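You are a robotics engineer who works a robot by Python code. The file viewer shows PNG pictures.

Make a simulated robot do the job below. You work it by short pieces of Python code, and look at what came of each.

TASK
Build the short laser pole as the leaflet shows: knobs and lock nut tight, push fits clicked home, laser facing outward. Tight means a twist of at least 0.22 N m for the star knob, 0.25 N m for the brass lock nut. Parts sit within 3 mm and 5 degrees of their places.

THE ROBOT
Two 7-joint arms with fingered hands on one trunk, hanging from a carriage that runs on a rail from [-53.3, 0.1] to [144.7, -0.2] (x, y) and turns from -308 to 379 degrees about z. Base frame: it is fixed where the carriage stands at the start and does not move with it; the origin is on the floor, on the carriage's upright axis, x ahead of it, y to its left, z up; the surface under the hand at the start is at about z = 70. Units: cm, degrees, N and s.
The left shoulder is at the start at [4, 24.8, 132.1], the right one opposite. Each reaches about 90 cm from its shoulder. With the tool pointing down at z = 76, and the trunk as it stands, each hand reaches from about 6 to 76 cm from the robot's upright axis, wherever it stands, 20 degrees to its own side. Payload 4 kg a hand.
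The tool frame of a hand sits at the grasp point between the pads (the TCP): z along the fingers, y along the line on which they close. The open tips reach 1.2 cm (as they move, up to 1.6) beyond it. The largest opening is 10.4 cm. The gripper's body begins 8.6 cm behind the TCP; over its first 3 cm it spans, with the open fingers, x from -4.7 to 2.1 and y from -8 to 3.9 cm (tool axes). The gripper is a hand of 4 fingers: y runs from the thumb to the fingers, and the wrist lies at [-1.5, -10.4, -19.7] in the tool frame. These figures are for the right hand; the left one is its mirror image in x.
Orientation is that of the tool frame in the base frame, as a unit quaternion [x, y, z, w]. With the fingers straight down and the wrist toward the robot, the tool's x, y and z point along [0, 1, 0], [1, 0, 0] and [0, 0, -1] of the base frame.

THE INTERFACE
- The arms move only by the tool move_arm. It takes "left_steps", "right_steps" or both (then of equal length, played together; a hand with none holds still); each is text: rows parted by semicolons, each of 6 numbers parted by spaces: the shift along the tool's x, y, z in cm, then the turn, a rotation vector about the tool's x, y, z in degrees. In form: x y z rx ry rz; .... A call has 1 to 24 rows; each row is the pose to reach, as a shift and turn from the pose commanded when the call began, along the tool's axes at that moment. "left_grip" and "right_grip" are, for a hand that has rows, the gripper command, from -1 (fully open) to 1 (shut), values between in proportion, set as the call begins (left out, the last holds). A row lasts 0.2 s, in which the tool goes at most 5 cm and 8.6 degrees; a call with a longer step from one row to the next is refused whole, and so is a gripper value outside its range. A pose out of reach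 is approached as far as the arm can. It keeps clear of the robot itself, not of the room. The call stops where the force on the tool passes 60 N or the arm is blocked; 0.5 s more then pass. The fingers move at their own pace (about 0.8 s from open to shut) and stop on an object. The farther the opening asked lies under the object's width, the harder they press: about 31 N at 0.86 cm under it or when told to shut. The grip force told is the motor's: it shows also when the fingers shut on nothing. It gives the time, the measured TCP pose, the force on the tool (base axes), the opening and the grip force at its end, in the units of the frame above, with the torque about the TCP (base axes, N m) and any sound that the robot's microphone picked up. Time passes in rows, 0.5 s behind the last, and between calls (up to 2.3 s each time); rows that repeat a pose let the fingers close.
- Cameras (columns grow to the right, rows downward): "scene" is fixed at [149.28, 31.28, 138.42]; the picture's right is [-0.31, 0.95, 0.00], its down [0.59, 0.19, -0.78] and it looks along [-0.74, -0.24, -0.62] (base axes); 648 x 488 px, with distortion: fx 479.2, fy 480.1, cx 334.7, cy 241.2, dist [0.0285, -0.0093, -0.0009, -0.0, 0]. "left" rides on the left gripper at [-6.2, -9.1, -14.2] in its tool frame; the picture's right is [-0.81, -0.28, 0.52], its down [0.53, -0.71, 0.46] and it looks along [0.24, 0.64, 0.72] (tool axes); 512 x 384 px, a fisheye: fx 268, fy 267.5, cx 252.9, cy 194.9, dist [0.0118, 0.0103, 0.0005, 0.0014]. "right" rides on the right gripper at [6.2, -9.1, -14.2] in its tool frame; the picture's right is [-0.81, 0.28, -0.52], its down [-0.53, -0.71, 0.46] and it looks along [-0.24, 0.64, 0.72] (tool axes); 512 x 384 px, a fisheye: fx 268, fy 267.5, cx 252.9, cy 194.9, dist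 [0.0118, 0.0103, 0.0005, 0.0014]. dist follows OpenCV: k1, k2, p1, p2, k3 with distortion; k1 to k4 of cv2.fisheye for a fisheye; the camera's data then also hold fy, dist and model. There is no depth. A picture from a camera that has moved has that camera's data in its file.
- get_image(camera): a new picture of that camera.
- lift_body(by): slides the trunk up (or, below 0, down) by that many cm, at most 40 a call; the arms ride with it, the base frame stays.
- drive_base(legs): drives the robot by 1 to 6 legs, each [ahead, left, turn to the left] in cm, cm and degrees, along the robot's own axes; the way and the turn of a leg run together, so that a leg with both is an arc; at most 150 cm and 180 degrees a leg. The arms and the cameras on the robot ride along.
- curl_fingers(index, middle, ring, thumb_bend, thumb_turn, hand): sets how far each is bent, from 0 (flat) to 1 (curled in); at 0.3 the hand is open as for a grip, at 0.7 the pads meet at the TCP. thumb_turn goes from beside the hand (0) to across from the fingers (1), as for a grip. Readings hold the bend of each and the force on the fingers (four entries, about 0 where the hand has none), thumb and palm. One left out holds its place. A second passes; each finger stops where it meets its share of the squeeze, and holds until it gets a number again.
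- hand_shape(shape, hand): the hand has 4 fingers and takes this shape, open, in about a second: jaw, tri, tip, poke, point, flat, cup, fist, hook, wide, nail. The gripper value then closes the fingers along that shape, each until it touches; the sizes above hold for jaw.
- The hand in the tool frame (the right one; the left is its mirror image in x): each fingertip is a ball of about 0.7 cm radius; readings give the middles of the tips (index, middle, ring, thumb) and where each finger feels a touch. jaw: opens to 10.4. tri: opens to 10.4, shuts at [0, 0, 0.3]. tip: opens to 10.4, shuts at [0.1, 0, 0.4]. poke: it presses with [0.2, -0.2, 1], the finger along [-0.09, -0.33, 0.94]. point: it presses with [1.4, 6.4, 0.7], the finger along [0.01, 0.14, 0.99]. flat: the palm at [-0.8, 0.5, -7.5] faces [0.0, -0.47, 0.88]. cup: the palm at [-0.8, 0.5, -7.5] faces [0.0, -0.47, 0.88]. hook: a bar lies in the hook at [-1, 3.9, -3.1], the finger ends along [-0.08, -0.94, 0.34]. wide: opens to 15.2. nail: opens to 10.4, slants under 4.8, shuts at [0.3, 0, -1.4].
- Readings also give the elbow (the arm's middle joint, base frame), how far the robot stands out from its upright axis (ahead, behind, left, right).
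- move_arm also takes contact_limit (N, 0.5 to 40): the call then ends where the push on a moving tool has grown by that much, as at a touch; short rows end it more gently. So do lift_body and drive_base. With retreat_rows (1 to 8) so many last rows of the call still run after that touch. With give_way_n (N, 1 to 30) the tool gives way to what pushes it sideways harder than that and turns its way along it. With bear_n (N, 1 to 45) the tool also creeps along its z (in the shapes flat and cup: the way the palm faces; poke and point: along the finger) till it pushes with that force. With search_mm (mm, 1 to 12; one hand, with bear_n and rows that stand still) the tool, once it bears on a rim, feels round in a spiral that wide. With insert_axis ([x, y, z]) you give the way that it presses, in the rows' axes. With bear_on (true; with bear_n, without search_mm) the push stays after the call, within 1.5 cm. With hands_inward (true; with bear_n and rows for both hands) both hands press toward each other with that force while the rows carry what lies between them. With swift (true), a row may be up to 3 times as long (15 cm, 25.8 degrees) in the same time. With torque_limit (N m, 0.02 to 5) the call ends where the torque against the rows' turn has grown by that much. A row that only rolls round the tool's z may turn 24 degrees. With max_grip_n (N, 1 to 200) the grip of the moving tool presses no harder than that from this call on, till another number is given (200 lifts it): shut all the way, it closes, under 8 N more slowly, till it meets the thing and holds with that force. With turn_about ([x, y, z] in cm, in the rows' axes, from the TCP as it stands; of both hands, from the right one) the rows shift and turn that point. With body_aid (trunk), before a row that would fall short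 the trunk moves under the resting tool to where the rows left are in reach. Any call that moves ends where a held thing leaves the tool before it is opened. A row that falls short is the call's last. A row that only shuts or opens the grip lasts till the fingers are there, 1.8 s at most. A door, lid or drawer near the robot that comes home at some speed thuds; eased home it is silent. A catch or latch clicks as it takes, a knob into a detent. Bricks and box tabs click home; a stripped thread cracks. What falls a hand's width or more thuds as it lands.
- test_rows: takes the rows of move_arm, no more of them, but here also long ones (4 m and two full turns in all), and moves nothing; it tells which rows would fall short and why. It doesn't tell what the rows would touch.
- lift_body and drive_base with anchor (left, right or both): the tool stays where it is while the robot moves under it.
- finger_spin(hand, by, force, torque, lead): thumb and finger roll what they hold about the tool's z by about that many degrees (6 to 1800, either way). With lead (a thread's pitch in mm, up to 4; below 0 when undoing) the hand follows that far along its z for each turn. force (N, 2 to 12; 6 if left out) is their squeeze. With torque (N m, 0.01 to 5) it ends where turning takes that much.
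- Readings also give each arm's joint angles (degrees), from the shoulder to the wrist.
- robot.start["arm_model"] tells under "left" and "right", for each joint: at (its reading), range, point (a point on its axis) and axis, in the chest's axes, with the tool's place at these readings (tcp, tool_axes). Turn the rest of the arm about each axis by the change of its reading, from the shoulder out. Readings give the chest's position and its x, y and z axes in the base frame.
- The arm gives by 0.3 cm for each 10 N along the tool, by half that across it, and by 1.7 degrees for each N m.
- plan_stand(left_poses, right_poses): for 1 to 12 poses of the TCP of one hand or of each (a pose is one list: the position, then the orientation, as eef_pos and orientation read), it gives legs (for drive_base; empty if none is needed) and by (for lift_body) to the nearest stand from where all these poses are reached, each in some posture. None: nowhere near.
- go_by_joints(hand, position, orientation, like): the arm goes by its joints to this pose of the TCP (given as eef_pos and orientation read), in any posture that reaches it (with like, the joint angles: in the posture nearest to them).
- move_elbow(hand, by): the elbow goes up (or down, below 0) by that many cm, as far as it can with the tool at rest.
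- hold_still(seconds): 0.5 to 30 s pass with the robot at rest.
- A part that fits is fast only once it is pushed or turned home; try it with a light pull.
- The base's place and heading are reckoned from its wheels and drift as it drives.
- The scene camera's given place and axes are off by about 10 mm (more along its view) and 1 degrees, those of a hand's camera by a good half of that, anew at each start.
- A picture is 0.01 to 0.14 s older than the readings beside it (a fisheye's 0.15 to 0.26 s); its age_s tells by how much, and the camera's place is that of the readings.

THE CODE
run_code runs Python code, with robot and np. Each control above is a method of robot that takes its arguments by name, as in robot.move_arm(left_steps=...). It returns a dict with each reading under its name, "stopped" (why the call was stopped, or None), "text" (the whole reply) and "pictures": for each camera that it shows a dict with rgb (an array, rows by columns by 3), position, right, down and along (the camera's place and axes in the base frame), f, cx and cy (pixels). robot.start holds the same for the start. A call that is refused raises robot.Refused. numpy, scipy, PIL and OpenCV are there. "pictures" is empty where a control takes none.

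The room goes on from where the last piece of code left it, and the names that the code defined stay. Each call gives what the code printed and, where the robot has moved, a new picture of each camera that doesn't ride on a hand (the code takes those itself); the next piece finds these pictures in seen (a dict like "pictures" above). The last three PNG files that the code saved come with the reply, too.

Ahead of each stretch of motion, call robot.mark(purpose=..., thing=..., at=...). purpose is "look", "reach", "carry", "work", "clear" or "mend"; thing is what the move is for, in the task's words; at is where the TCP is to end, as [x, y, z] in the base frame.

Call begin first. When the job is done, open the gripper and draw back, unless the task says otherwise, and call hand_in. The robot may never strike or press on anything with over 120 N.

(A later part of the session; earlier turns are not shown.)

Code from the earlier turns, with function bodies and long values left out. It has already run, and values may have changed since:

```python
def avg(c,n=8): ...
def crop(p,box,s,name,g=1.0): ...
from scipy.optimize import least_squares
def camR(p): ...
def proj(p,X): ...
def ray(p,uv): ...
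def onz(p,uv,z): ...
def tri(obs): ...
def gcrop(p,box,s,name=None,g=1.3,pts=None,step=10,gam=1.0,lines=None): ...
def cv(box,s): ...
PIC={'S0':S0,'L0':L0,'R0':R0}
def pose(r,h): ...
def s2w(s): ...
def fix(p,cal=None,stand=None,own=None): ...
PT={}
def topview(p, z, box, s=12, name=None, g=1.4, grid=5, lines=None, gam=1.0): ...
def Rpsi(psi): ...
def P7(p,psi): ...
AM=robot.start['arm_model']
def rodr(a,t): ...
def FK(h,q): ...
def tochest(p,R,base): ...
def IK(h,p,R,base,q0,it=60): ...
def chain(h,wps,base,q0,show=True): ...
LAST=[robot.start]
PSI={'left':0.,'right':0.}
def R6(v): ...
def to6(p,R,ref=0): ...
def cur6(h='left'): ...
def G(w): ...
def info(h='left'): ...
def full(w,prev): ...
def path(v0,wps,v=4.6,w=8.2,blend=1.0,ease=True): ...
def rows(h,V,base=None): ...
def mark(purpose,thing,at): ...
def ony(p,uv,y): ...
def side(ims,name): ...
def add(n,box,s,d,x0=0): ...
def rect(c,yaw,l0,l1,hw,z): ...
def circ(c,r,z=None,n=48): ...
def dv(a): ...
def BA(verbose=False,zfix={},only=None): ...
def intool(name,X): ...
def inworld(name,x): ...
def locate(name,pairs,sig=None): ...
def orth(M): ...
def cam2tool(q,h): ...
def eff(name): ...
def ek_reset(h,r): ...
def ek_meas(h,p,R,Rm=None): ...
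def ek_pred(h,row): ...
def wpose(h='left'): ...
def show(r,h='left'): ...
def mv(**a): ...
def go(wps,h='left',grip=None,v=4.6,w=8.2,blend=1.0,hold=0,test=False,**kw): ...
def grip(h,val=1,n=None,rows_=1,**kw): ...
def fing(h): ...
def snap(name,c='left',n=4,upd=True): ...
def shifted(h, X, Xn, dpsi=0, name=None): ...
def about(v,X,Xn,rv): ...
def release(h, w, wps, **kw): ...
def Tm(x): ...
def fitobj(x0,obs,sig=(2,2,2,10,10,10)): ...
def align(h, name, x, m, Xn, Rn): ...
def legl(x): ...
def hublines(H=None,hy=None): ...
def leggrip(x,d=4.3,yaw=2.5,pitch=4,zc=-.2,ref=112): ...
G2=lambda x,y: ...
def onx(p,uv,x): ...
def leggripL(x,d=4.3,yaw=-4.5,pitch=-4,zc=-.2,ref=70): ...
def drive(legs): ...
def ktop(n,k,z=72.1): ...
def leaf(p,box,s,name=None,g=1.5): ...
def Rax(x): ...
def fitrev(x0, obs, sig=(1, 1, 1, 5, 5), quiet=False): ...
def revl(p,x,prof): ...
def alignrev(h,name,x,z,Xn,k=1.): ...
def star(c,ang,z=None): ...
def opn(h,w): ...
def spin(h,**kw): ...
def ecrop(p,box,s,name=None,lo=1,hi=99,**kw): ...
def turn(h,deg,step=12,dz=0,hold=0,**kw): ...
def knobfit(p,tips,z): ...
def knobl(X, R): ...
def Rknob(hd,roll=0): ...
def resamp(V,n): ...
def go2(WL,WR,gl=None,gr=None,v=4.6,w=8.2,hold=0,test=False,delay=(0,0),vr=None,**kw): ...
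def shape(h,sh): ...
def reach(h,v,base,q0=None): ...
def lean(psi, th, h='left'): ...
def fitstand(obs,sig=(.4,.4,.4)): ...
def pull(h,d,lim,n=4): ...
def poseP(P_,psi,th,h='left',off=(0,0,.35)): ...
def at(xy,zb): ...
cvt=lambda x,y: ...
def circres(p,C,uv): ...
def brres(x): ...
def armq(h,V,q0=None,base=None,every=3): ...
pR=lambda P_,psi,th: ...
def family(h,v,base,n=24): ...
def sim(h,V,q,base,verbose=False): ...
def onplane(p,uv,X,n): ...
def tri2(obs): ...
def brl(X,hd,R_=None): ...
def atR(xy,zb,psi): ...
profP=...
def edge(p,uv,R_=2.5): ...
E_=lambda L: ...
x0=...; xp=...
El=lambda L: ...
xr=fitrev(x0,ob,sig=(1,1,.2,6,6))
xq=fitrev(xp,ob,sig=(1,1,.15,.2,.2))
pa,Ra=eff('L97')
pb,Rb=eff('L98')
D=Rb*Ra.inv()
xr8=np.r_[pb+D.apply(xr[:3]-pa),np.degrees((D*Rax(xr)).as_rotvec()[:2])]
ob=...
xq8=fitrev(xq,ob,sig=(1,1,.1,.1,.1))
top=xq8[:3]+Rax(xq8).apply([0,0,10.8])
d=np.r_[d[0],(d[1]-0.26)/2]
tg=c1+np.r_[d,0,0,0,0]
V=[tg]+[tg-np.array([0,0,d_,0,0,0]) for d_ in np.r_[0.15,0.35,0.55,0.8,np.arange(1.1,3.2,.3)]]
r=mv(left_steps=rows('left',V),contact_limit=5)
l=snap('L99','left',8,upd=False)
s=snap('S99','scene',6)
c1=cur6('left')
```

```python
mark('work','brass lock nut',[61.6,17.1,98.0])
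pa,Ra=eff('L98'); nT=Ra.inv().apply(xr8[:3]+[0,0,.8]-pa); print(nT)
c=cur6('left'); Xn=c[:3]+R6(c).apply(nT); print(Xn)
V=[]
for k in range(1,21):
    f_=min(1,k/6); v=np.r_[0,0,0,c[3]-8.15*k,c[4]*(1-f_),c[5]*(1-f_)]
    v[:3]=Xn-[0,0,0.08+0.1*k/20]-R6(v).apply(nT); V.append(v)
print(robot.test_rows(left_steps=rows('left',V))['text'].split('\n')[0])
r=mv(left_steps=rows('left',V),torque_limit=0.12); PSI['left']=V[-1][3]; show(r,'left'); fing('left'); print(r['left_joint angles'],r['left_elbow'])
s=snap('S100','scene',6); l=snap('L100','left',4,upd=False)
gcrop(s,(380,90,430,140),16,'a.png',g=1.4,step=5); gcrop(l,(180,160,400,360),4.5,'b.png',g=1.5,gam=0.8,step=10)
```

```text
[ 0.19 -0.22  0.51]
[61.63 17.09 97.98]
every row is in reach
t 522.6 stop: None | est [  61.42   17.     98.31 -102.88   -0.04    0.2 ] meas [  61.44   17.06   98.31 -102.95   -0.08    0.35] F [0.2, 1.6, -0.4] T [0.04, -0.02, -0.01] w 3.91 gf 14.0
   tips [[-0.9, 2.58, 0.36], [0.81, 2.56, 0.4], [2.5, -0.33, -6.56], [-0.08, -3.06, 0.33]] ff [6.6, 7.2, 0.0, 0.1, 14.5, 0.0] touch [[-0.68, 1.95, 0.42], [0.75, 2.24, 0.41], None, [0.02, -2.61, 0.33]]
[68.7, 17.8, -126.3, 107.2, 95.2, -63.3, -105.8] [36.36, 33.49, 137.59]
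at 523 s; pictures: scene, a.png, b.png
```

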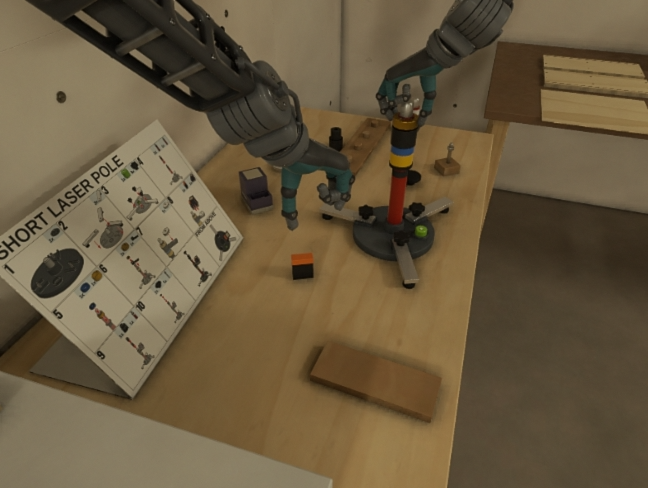

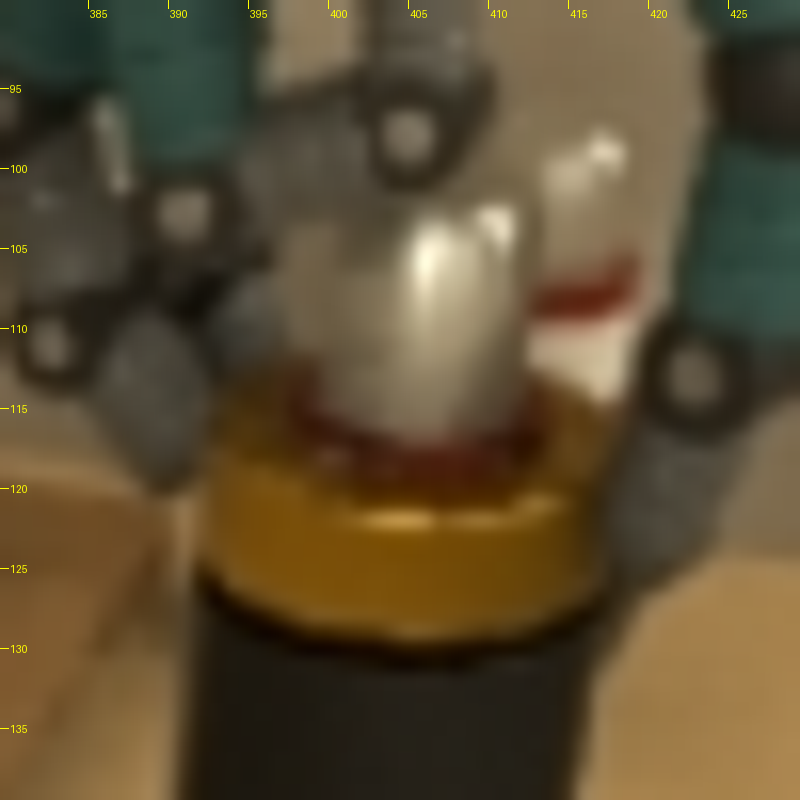

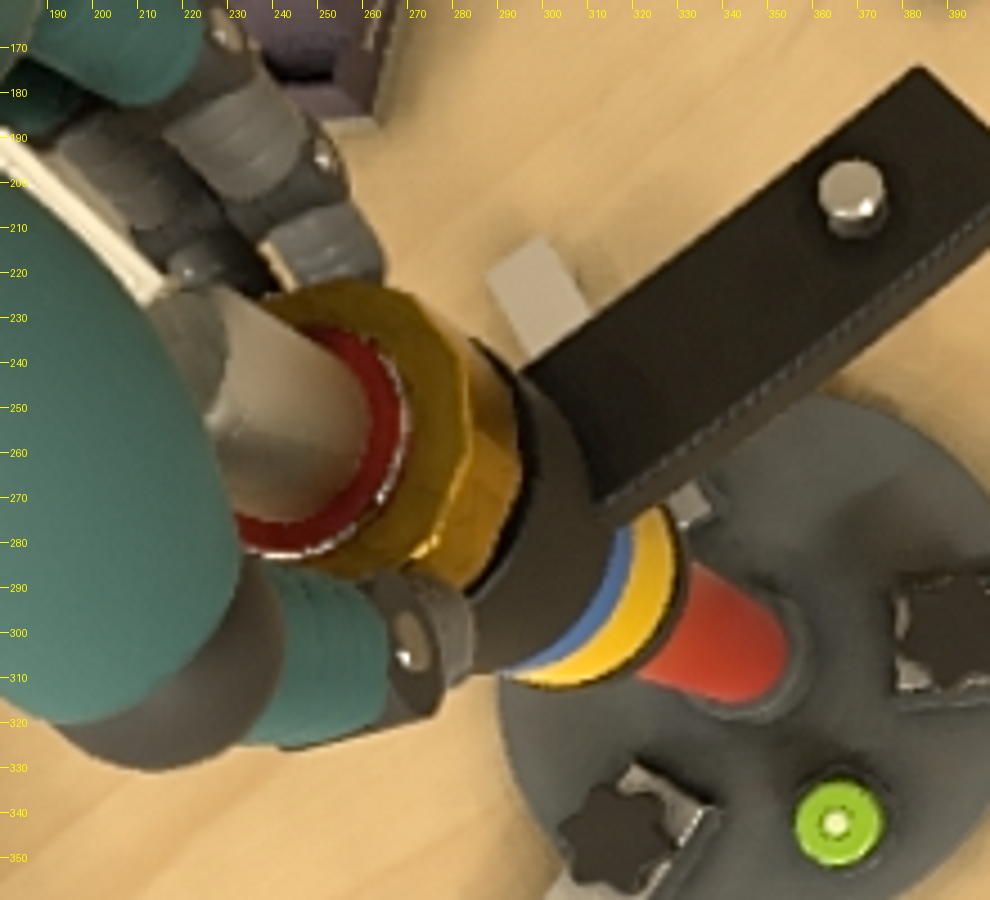

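```python
l=snap('L100','left',6)
gcrop(l,(270,160,512,384),4.3,'b.png',g=1.4,gam=0.8,step=10,lines=[proj(l,q) for q in brl(np.r_[61.5,17.1,92.85],174)[3:]]+[proj(l,np.array([np.r_[np.array([61.45,17.08])+dv(a)[:2]*t_+dv(a+90)[:2]*o_,72.85] for t_ in np.linspace(4.8,17.9,8)])) for a in(144,264,24) for o_ in(-1.45,1.45)])
```

```text
at 523 s; pictures: b.png
```

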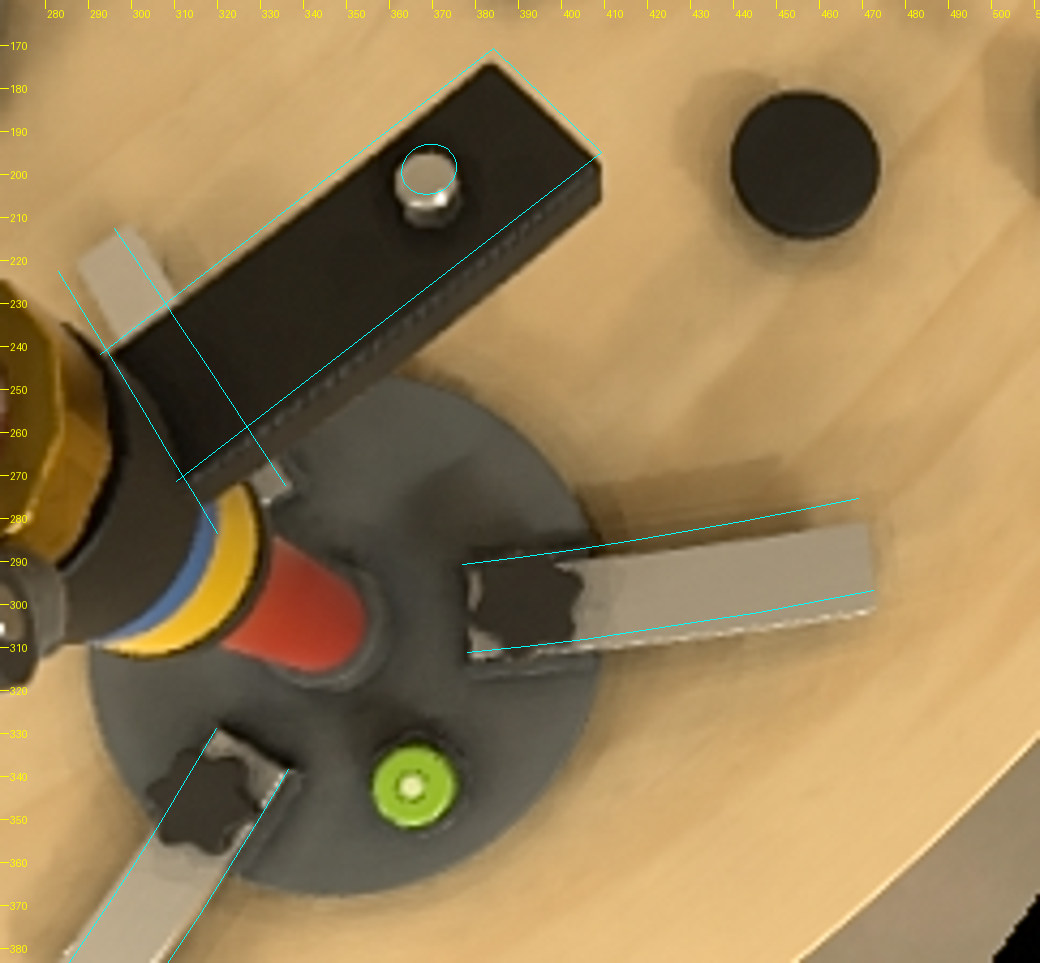

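```python
def hdg(p,a,b,z): X=onz(p,np.array([a,b],float),z); d=X[1]-X[0]; return round(float(np.degrees(np.arctan2(d[1],d[0]))%360),2)
print('bracket',hdg(l,edge(l,(302,237.5)),edge(l,(378,177.7)),94.15),hdg(l,(316,269),(406,199),94.15), 'end',(hdg(l,edge(l,(386,175.8)),edge(l,(406.5,194.5)),94.15)+90)%360)
print('legC',hdg(l,edge(l,(408,289)),edge(l,(467,281.5)),72.85),hdg(l,(384,312.3),(468,302),72.85))
print('legA',hdg(l,edge(l,(304,356)),edge(l,(287,379)),72.85),hdg(l,edge(l,(331,346)),edge(l,(308,380)),72.85))
hubp=onz(l,np.array([edge(l,uv) for uv in[(290.3,312),(293,330),(345,367),(375,360.5),(398,341),(408,318),(403,279),(388,259),(366,248)]]),71.8)
o=least_squares(lambda x:np.linalg.norm(hubp[:,:2]-x[:2],axis=1)-x[2],[61.4,17,9.1]); print('hub',o.x,o.fun.round(2))
vi=onz(l,np.array([(365.3,342.3)]),73.7); d=vi[:2]-o.x[:2]; print('vial',vi,np.degrees(np.arctan2(d[1],d[0])))
for nm,uvs in(('C',[(471,281),(472.7,301)]),('B',[(287.5,221.7),(299.5,212)])):
    X=onz(l,np.array(uvs),72.85).mean(0); d=X[:2]-o.x[:2]; print(nm,X,np.degrees(np.arctan2(d[1],d[0]))%360,np.linalg.norm(d))
print('pad',onz(l,np.array([(456.7,197.7)]),71.92),PT['pad'])
print('pin',onz(l,np.array([(368.5,201.3)]),94.9))
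```

```text
bracket 173.74 174.15 end 174.61
legC 141.72 142.3
legA 21.39 24.17
hub [61.39 17.32  9.13] [-0.01  0.03 -0.01 -0.05  0.06 -0.02 -0.03  0.08 -0.06]
vial [62.28 23.38 73.7 ] 81.6830238826884
C [47.36 28.16 72.85] 142.33208075996401 17.735338496191915
B [58.97 -0.3  72.85] 262.1786637265671 17.78127782061263
pad [38.13 17.41 71.92] [38.26 16.46 71.92]
pin [53.48 18.05 94.9 ]
at 523 s; pictures: none, as the robot has not moved
```

```python
def rollrows(deg,step,dz=0,lead_in=True):
    n=int(np.ceil(abs(deg)/step)); w_=np.ones(n+1); w_[0]=.5; w_[-1]=.5; t_=np.cumsum(w_)/w_.sum()
    return ['0 0 0 0 0 0']*lead_in+['0 0 %.3f 0 0 %.2f'%(dz*a,deg*a) for a in t_]
def stroke(h,back,fwd,dz,tl,wopen=6.4,step=16):
    ta=[float(a) for a in nT]
    r=mv(**{h+'_steps':'; '.join(rollrows(-back,20)),h+'_grip':G(wopen)},turn_about=ta); PSI[h]+=back; show(r,h)
    if r['stopped']: return r
    r=mv(**{h+'_steps':'; '.join(rollrows(fwd,step,dz)),h+'_grip':1},turn_about=ta,torque_limit=tl); PSI[h]-=fwd*(0.5 if r['stopped'] else 1); show(r,h); fing(h); return r
r=stroke('left',180,180,0.12,0.1)
s=snap('S101','scene',6); l=snap('L101','left',4,upd=False)
gcrop(s,(380,90,430,140),16,'a.png',g=1.4,step=5); gcrop(l,(180,160,420,360),4,'b.png',g=1.5,gam=0.8,step=10)
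```

```text
t 526.0 stop: None | est [61.85 17.25 98.28 76.92 -0.11  0.01] meas [61.85 17.25 98.28 76.92 -0.11  0.01] F [-0.5, 0.6, 0.3] T [-0.01, -0.03, -0.03] w 6.5 gf 0.0
t 529.8 stop: None | est [  61.09   17.04   98.   -102.72    0.11   -0.01] meas [  61.09   17.04   98.   -102.72    0.11   -0.01] F [-4.0, 3.3, 0.1] T [0.07, -0.01, 0.08] w 3.85 gf 13.9
   tips [[-0.89, 2.28, 0.41], [0.92, 2.69, 0.39], [2.62, -0.32, -6.6], [-0.18, -3.09, 0.42]] ff [5.5, 7.1, 0.0, 0.1, 14.5, 0.1] touch [[-0.71, 1.91, 0.4], [0.93, 2.21, 0.41], None, [-0.13, -2.66, 0.36]]
at 530 s; pictures: scene, a.png, b.png
```

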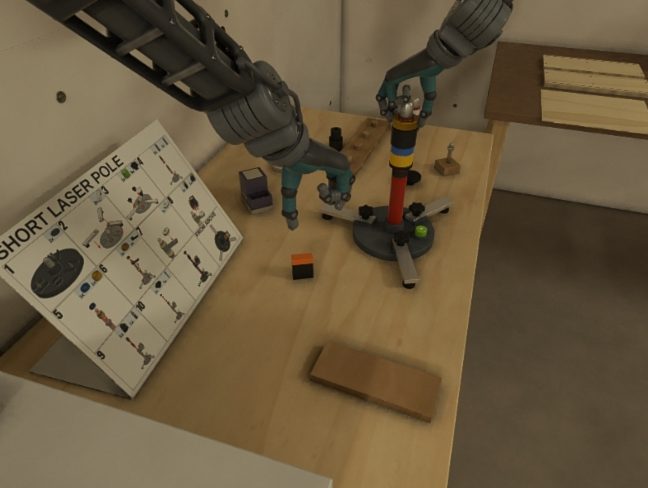

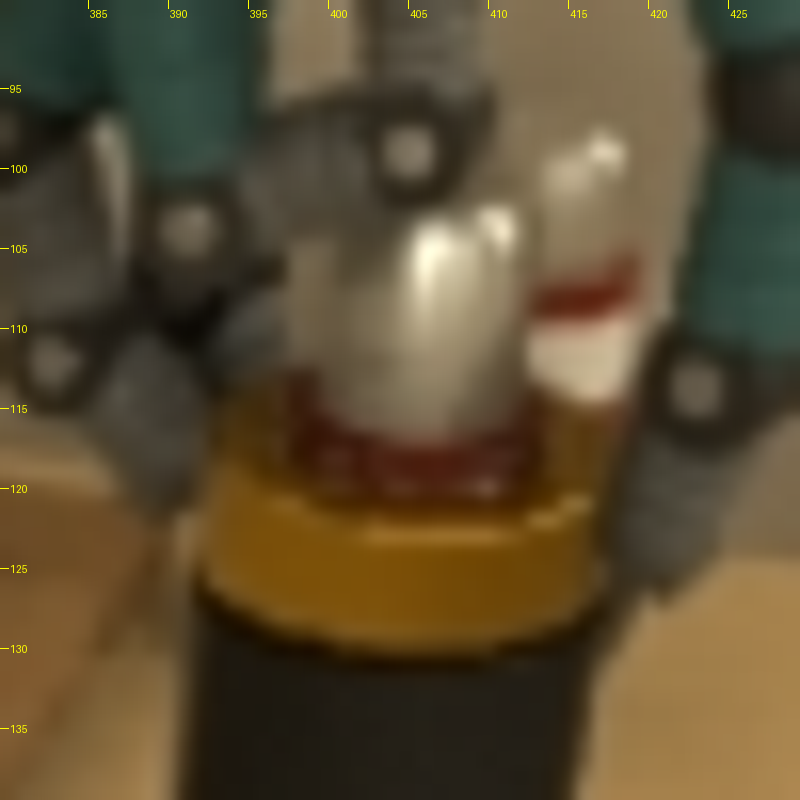

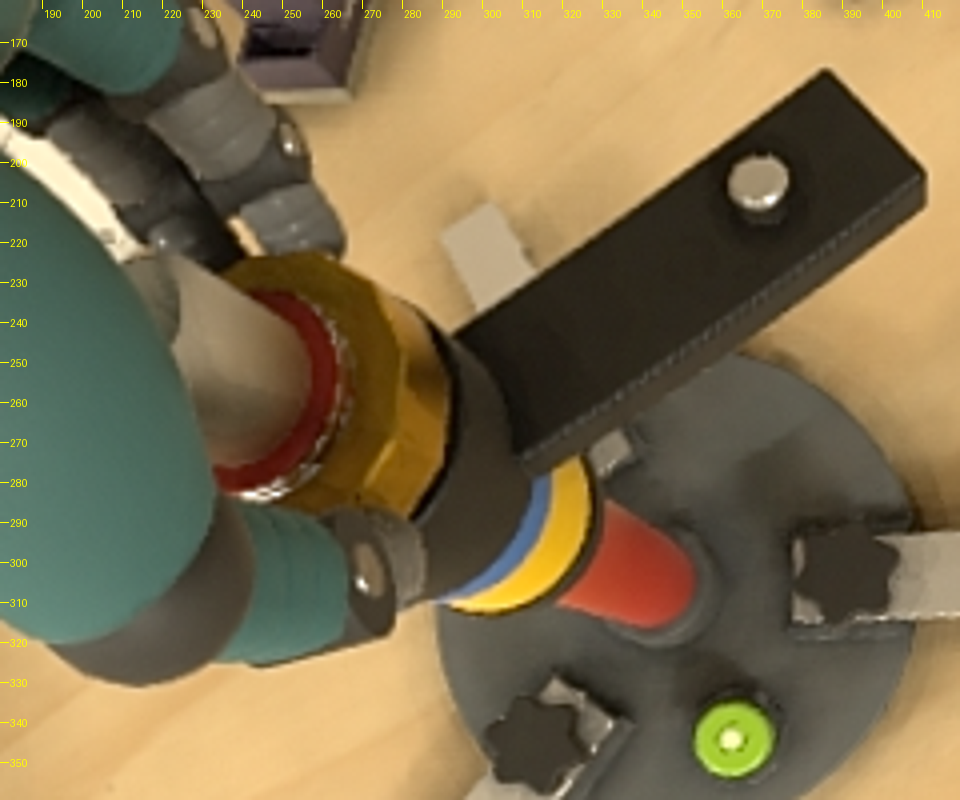

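```python
print('bracket',hdg(l,edge(l,(300,238.3)),edge(l,(380,180.3)),94.15),'legC',hdg(l,(382,314.7),(419,313),72.85))
r=stroke('left',150,150,0.13,0.1,step=9)
s=snap('S102','scene',6); l=snap('L102','left',4,upd=False)
gcrop(s,(380,90,430,140),16,'a.png',g=1.4,step=5); gcrop(l,(180,160,490,360),3.2,'b.png',g=1.5,gam=0.8,step=10)
```

```text
bracket 171.23 legC 139.8
t 533.8 stop: None | est [61.78 17.04 98.08 47.2  -0.36  0.02] meas [61.78 17.04 98.08 47.2  -0.36  0.02] F [-0.2, 0.5, -0.3] T [-0.04, -0.03, -0.01] w 6.52 gf 0.1
t 538.7 stop: None | est [  61.06   17.16   97.97 -103.07    0.03    0.23] meas [  61.06   17.16   97.97 -103.07    0.03    0.23] F [-2.8, 1.1, -0.3] T [-0.02, 0.01, 0.07] w 3.86 gf 14.0
   tips [[-0.97, 2.38, 0.41], [0.83, 2.61, 0.38], [2.49, -0.46, -6.67], [-0.15, -3.03, 0.29]] ff [5.5, 7.5, 0.0, 0.1, 13.9, 0.0] touch [[-0.72, 1.93, 0.38], [0.8, 2.19, 0.38], None, [-0.05, -2.54, 0.34]]
at 539 s; pictures: scene, a.png, b.png
```

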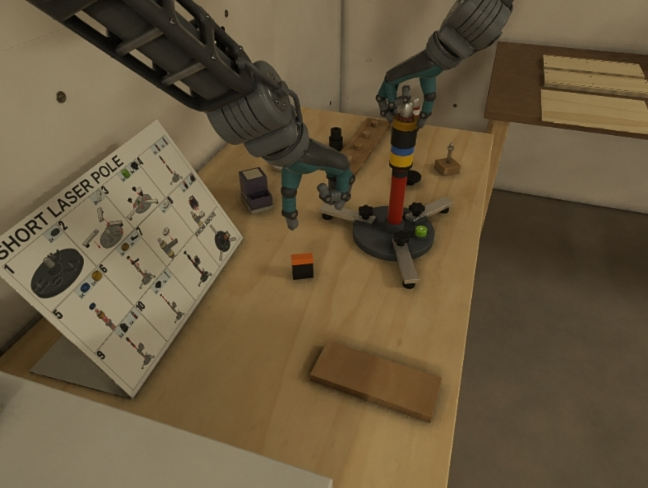

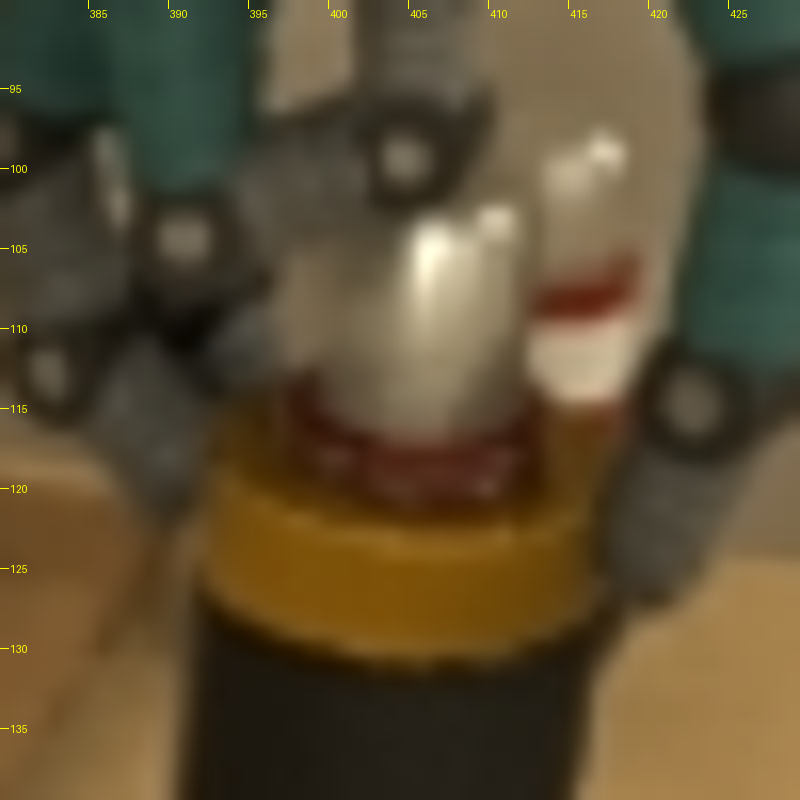

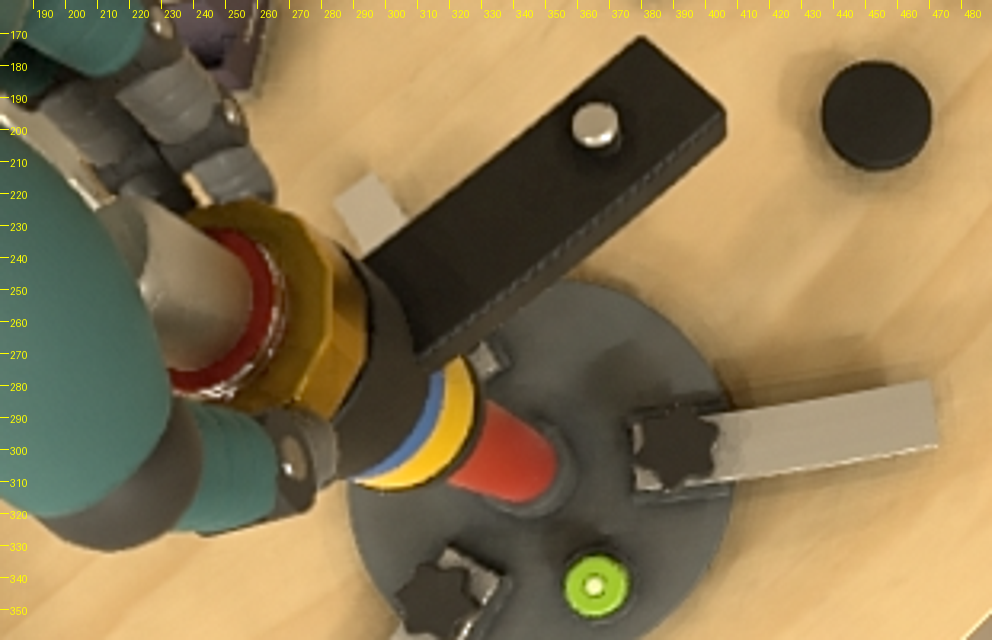

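```python
ta=[float(a) for a in nT]
rw=rollrows(-150,20); out=[rw[0]]
for i,x in enumerate(rw[1:]):
    a=x.split(); f_=min(1,(i+1)/3); out.append('%.3f %.3f 0 0 0 %s'%(-0.17*f_,-0.02*f_,a[5]))
r=mv(left_steps='; '.join(out),left_grip=G(6.4),turn_about=ta); PSI['left']+=150; show(r,'left')
r=mv(left_steps='; '.join(rollrows(150,8,0.08)),left_grip=1,turn_about=ta,torque_limit=0.13); PSI['left']-=75; show(r,'left'); fing('left')
s=snap('S103','scene',6); l=snap('L103','left',4,upd=False)
gcrop(s,(380,90,430,140),16,'a.png',g=1.4,step=5); gcrop(l,(0,0,512,384),2,'b.png',g=1.5,gam=0.8,step=20)
```

```text
t 541.8 stop: None | est [61.64 17.09 97.99 46.95 -0.19 -0.17] meas [61.64 17.09 97.99 46.95 -0.19 -0.17] F [0.6, 1.0, -0.1] T [0.0, 0.01, -0.01] w 6.44 gf 0.1
t 547.1 stop: None | est [  61.22   17.16   97.78 -103.08    0.01    0.11] meas [  61.22   17.16   97.78 -103.08    0.01    0.11] F [2.9, 2.3, -0.3] T [0.08, -0.01, 0.06] w 4.02 gf 14.0
   tips [[-0.9, 2.53, 0.34], [0.9, 2.58, 0.42], [2.51, -0.41, -6.51], [0.0, -3.12, 0.25]] ff [5.1, 6.4, 0.0, 0.0, 14.3, 0.0] touch [[-0.76, 1.96, 0.31], [0.79, 2.18, 0.4], None, [0.15, -2.61, 0.32]]
at 547 s; pictures: scene, a.png, b.png
```

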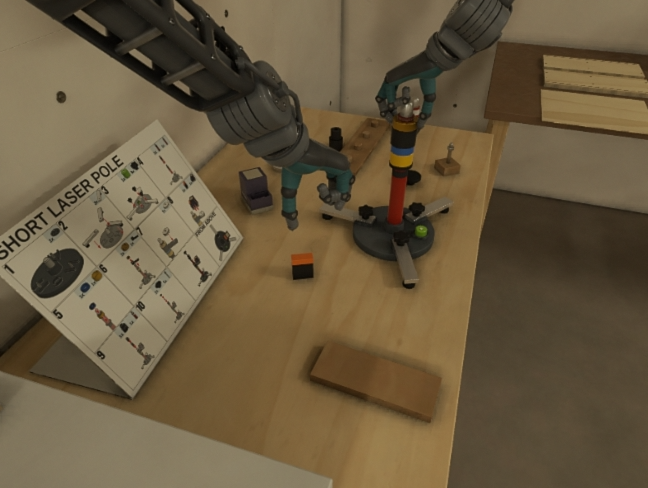

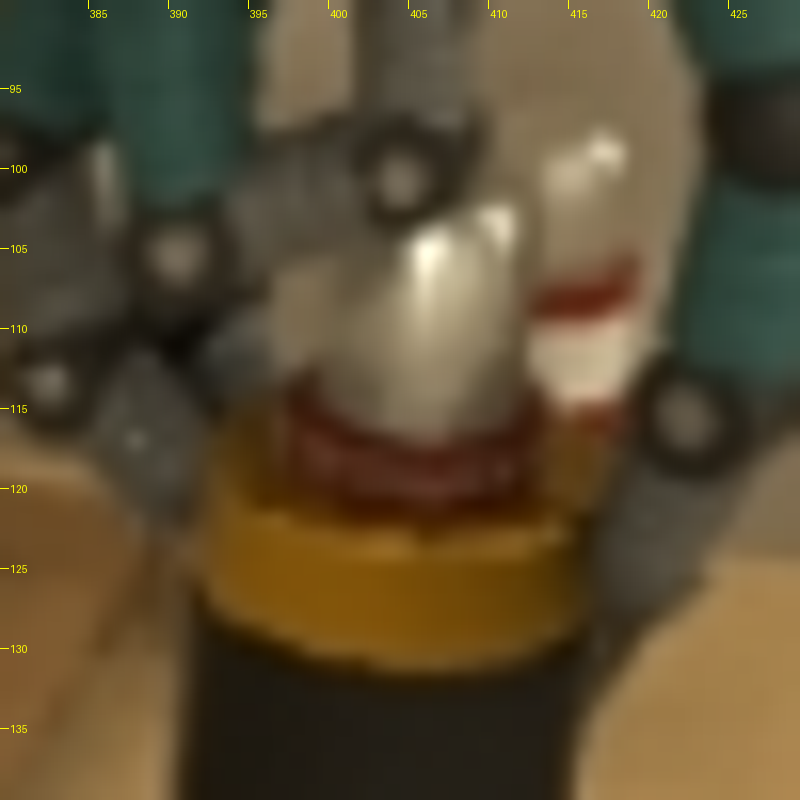

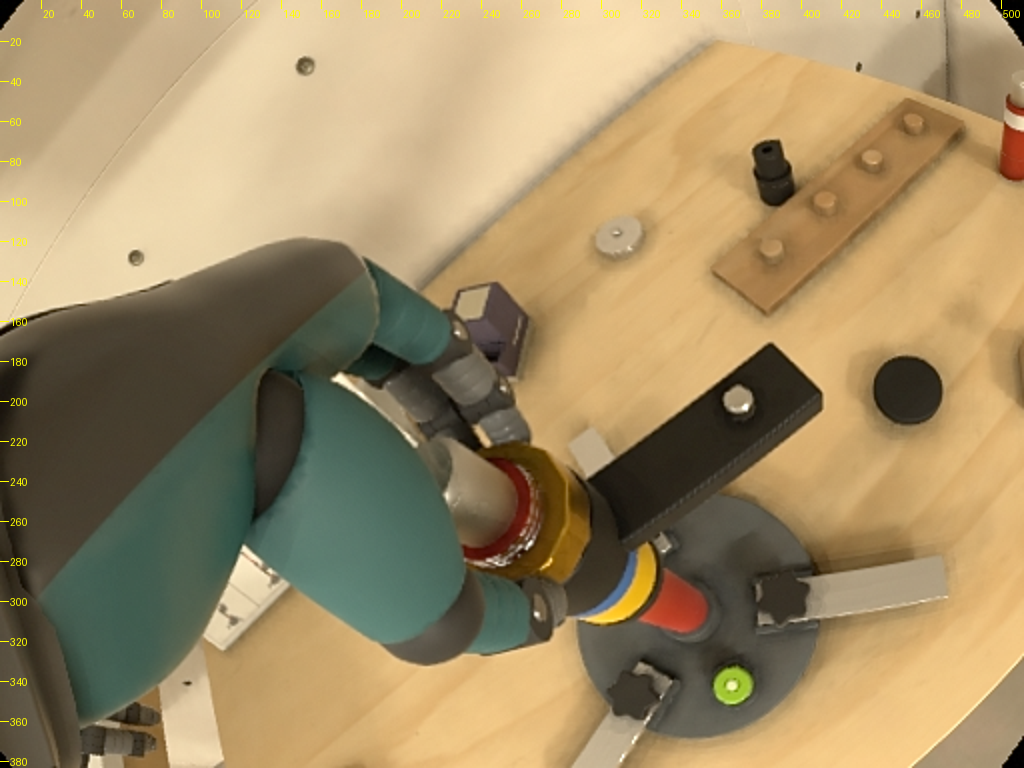

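```python
def relhd(l,a,b):
    return
print('bracket',hdg(l,edge(l,(303,236)),edge(l,(379,176.2)),94.15),'legC',hdg(l,edge(l,(409,287.3)),edge(l,(467,279)),72.85))
def backstroke(deg,sh):
    rw=rollrows(-deg,20); out=[rw[0]]
    for i,x in enumerate(rw[1:]):
        a=x.split(); f_=min(1,(i+1)/3); out.append('%.3f %.3f 0 0 0 %s'%(sh[0]*f_,sh[1]*f_,a[5]))
    r=mv(left_steps='; '.join(out),left_grip=G(6.4),turn_about=ta); PSI['left']+=deg; show(r,'left'); return r
r=backstroke(120,(0.06,-0.08))
r=mv(left_steps='; '.join(rollrows(120,7,0.05)),left_grip=1,turn_about=ta,torque_limit=0.14); PSI['left']-=60; show(r,'left'); fing('left')
s=snap('S104','scene',6); l=snap('L104','left',4,upd=False)
gcrop(s,(380,90,430,140),16,'a.png',g=1.4,step=5); gcrop(l,(0,0,512,384),2,'b.png',g=1.5,gam=0.8,step=20)
```

```text
bracket 173.05 legC 143.02
t 550.2 stop: None | est [61.79 17.11 97.86 17.01 -0.09  0.07] meas [61.79 17.11 97.86 17.01 -0.09  0.07] F [0.0, 0.1, 0.4] T [-0.02, 0.03, 0.02] w 6.41 gf 0.0
t 555.6 stop: None | est [  61.29   17.1    97.78 -102.95    0.      0.  ] meas [  61.29   17.1    97.78 -102.95    0.      0.  ] F [1.1, 1.4, 0.5] T [0.06, 0.01, 0.14] w 3.96 gf 13.4
   tips [[-0.91, 2.54, 0.41], [0.78, 2.59, 0.37], [2.47, -0.43, -6.6], [-0.1, -3.17, 0.3]] ff [6.4, 6.6, 0.0, 0.0, 14.0, 0.1] touch [[-0.7, 2.0, 0.4], [0.65, 2.05, 0.41], None, [-0.07, -2.58, 0.33]]
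at 556 s; pictures: scene, a.png, b.png
```

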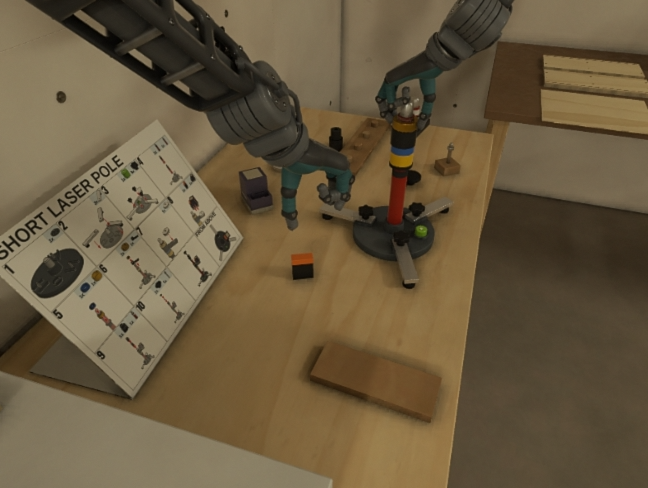

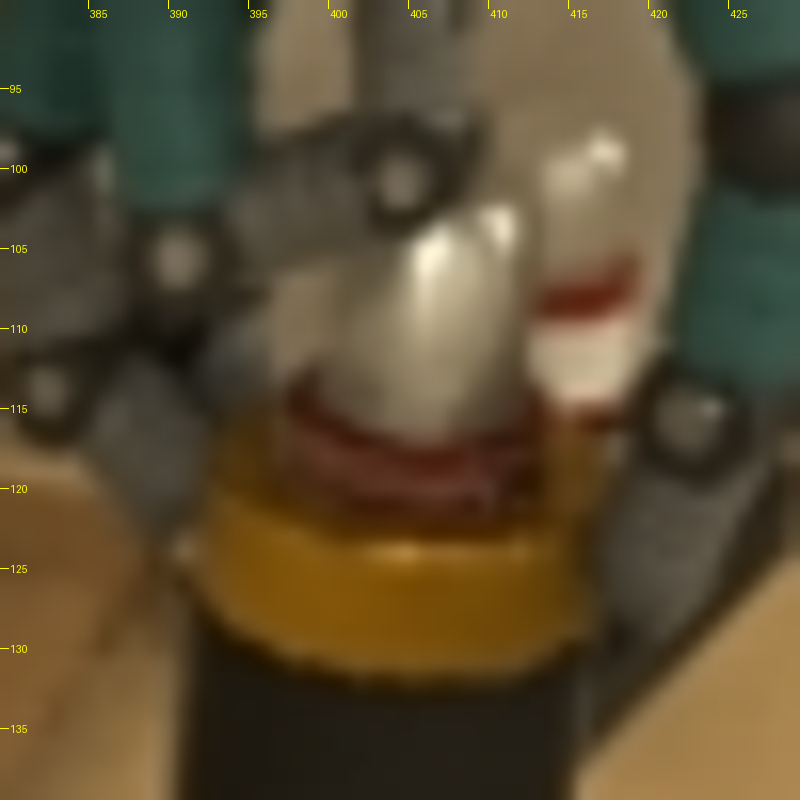

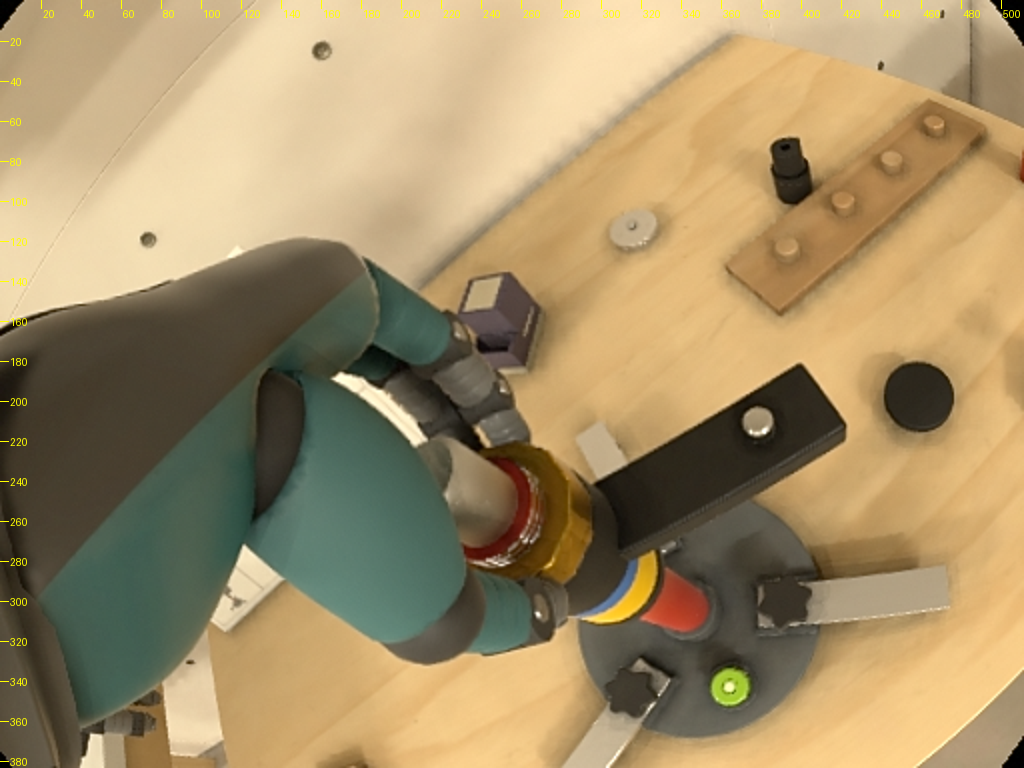

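```python
l=fix(PIC['L104'])
hb=hdg(l,edge(l,(305,237.7)),edge(l,(394,185.5)),94.15); hc=hdg(l,edge(l,(410,290.5)),edge(l,(468,283.7)),72.85); print(hb,hc,144+hb-hc)
s=fix(PIC['S104'])
gcrop(s,(385,100,455,160),13,'a.png',g=1.6,gam=0.8,step=5,lines=[proj(s,q) for q in brl(np.r_[61.45,17.08,92.85],144+hb-hc)[3:]])
PO=np.array([61.45,17.12]); hd0=144+hb-hc
Pa=np.r_[PO+dv(hd0)[:2]*9,93.55]
WL=[np.r_[cur6('left')[:2],104.5,-103,0,0],[52,21,104,-20,0,0],poseP(Pa+[0,0,5],hd0-90,18),poseP(Pa,hd0-90,18)]
go(WL,'left',test=True)
WR=[[80,15,104,160,0,0],np.r_[PO,105,170,0,0],np.r_[PO,97.8,170,0,0],np.r_[PO,97.8,90,0,0]]
go(WR,'right',test=True);
```

```text
165.2 141.11 168.08999999999997
25 rows: left hand would fall short: row 23, 24 (row 23: joint 3, 7 at its end (1 is at the shoulder); short by 0.5 cm and 58.0 degrees; another posture of the arm reaches the last pose; with body_aid the robot looks for a place from which the rows are in reach)
19 rows: every row is in reach
at 556 s; pictures: scene, a.png
```

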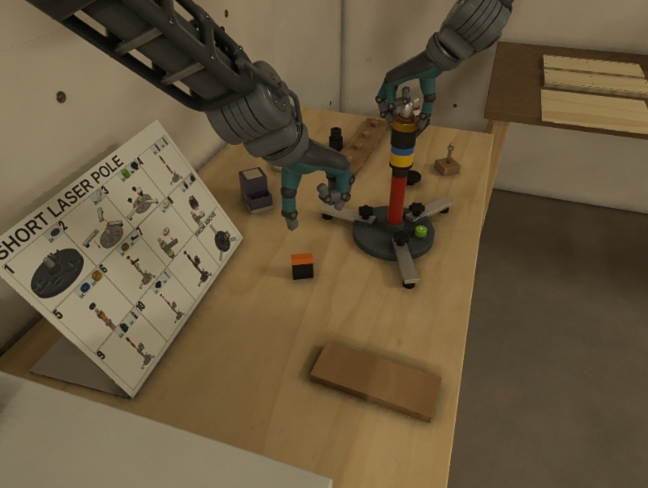

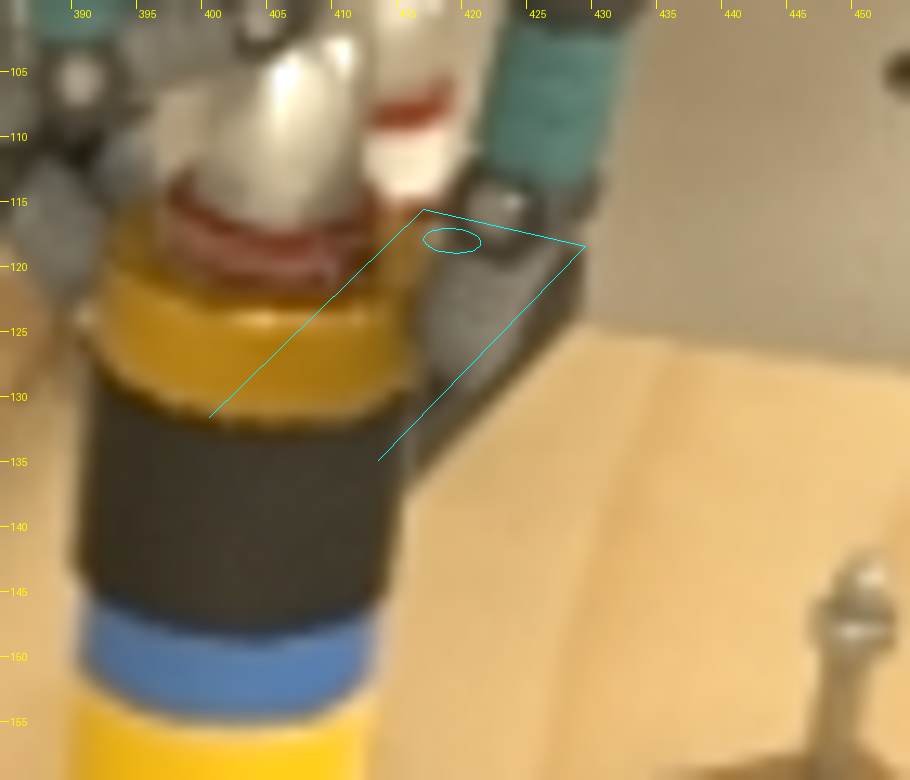

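```python
print(cur6('left'),cur6('right'))
print(LAST[0]['text'])
```

```text
[  61.29   17.1    97.78 -102.95    0.      0.  ] [ 93.33  10.11  96.18 150.12  -0.03  -0.41]
t: 555.6
left_eef_pos: [61.15, 16.9, 97.78]
left_orientation: [0.994, -0.113, 0.0, 0.0]
left_ft_force: [1.1, 1.4, 0.5]
left_torque: [0.06, 0.01, 0.14]
left_grip_width: 3.96
left_grasp_force: 13.4
left_shape: tri
left_bend: [0.56, 0.55, 1.0, 0.55, 1.0]
left_finger forces: [6.4, 6.6, 0.0, 0.0, 14.0, 0.1]
left_fingertips: [[-0.91, 2.54, 0.41], [0.78, 2.59, 0.37], [2.47, -0.43, -6.6], [-0.1, -3.17, 0.3]]
left_touch: [[-0.7, 2.0, 0.4], [0.65, 2.05, 0.41], -, [-0.07, -2.58, 0.33]]
left_joint angles: [68.0, 17.6, -126.5, 106.3, 94.7, -62.7, -106.4]
left_elbow: [36.36, 33.47, 137.42]
right_eef_pos: [93.23, 9.73, 96.13]
right_orientation: [-0.501, 0.866, -0.002, 0.003]
right_ft_force: [0.1, 0.1, 0.3]
right_torque: [-0.04, -0.01, 0.0]
right_grip_width: 6.54
right_grasp_force: 0.1
right_shape: tri
right_bend: [0.45, 0.45, 0.95, 0.45, 0.99]
right_finger forces: [0.1, 0.1, 0.0, 0.0, 0.1, 0.1]
right_fingertips: [[0.82, 4.04, 0.41], [-0.81, 4.03, 0.41], [-2.5, -0.72, -5.42], [-0.04, -4.12, 0.33]]
right_joint angles: [-45.5, 77.6, -36.6, 125.7, -28.4, -11.1, 47.0]
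right_elbow: [123.91, -1.82, 143.05]
left joints allow a turn about the tool's z of: [130.0, -290.0]
trunk travel left (down, up): [-63.0, 13.3]
robot x, y, heading: [68.21, -0.08, 89.0]
stands out: [40.2, 9.4, 39.5, 63.8]
chest position: [68.08, 0.03, 150.83]
chest axes: [[0.0241, 0.9997, 0.0001], [-0.9997, 0.0241, -0.0002], [-0.0002, -0.0001, 1.0]]
stops so far: 2
at 556 s; pictures: none, as the robot has not moved
```

```python
from PIL import Image
s=snap('s_a','scene',2); l=snap('l_a','left',2,upd=False)
Image.fromarray(np.clip(s['rgb'],0,255).astype(np.uint8)).resize((1296,976),Image.LANCZOS).save('/tmp/s_a.png')
Image.fromarray(np.clip(l['rgb'],0,255).astype(np.uint8)).resize((1024,768),Image.LANCZOS).save('/tmp/l_a.png')
print(AM['left']['lo'],AM['left']['hi']); print(AM['right']['lo'],AM['right']['hi'])
import os; print(os.getcwd()); print(sorted(os.listdir('.'))[:300])
```

```text
[ -66.  -23. -147.    2. -164. -115. -172.] [170. 147. 147. 144. 164. 115. 172.]
[ -66.  -23. -147.    2. -164. -115. -172.] [170. 147. 147. 144. 164. 115. 172.]
/workdir/runs/start0
['.link', '.mark', '.new', '.shown', 'a.png', 'b.png', 'c.png', 'c1.png', 'c2.png', 'leaf.png', 'left.png', 'now.json', 'pics', 'printed.txt', 'right.png', 'scene.png']
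at 556 s; pictures: s_a.png, l_a.png
```

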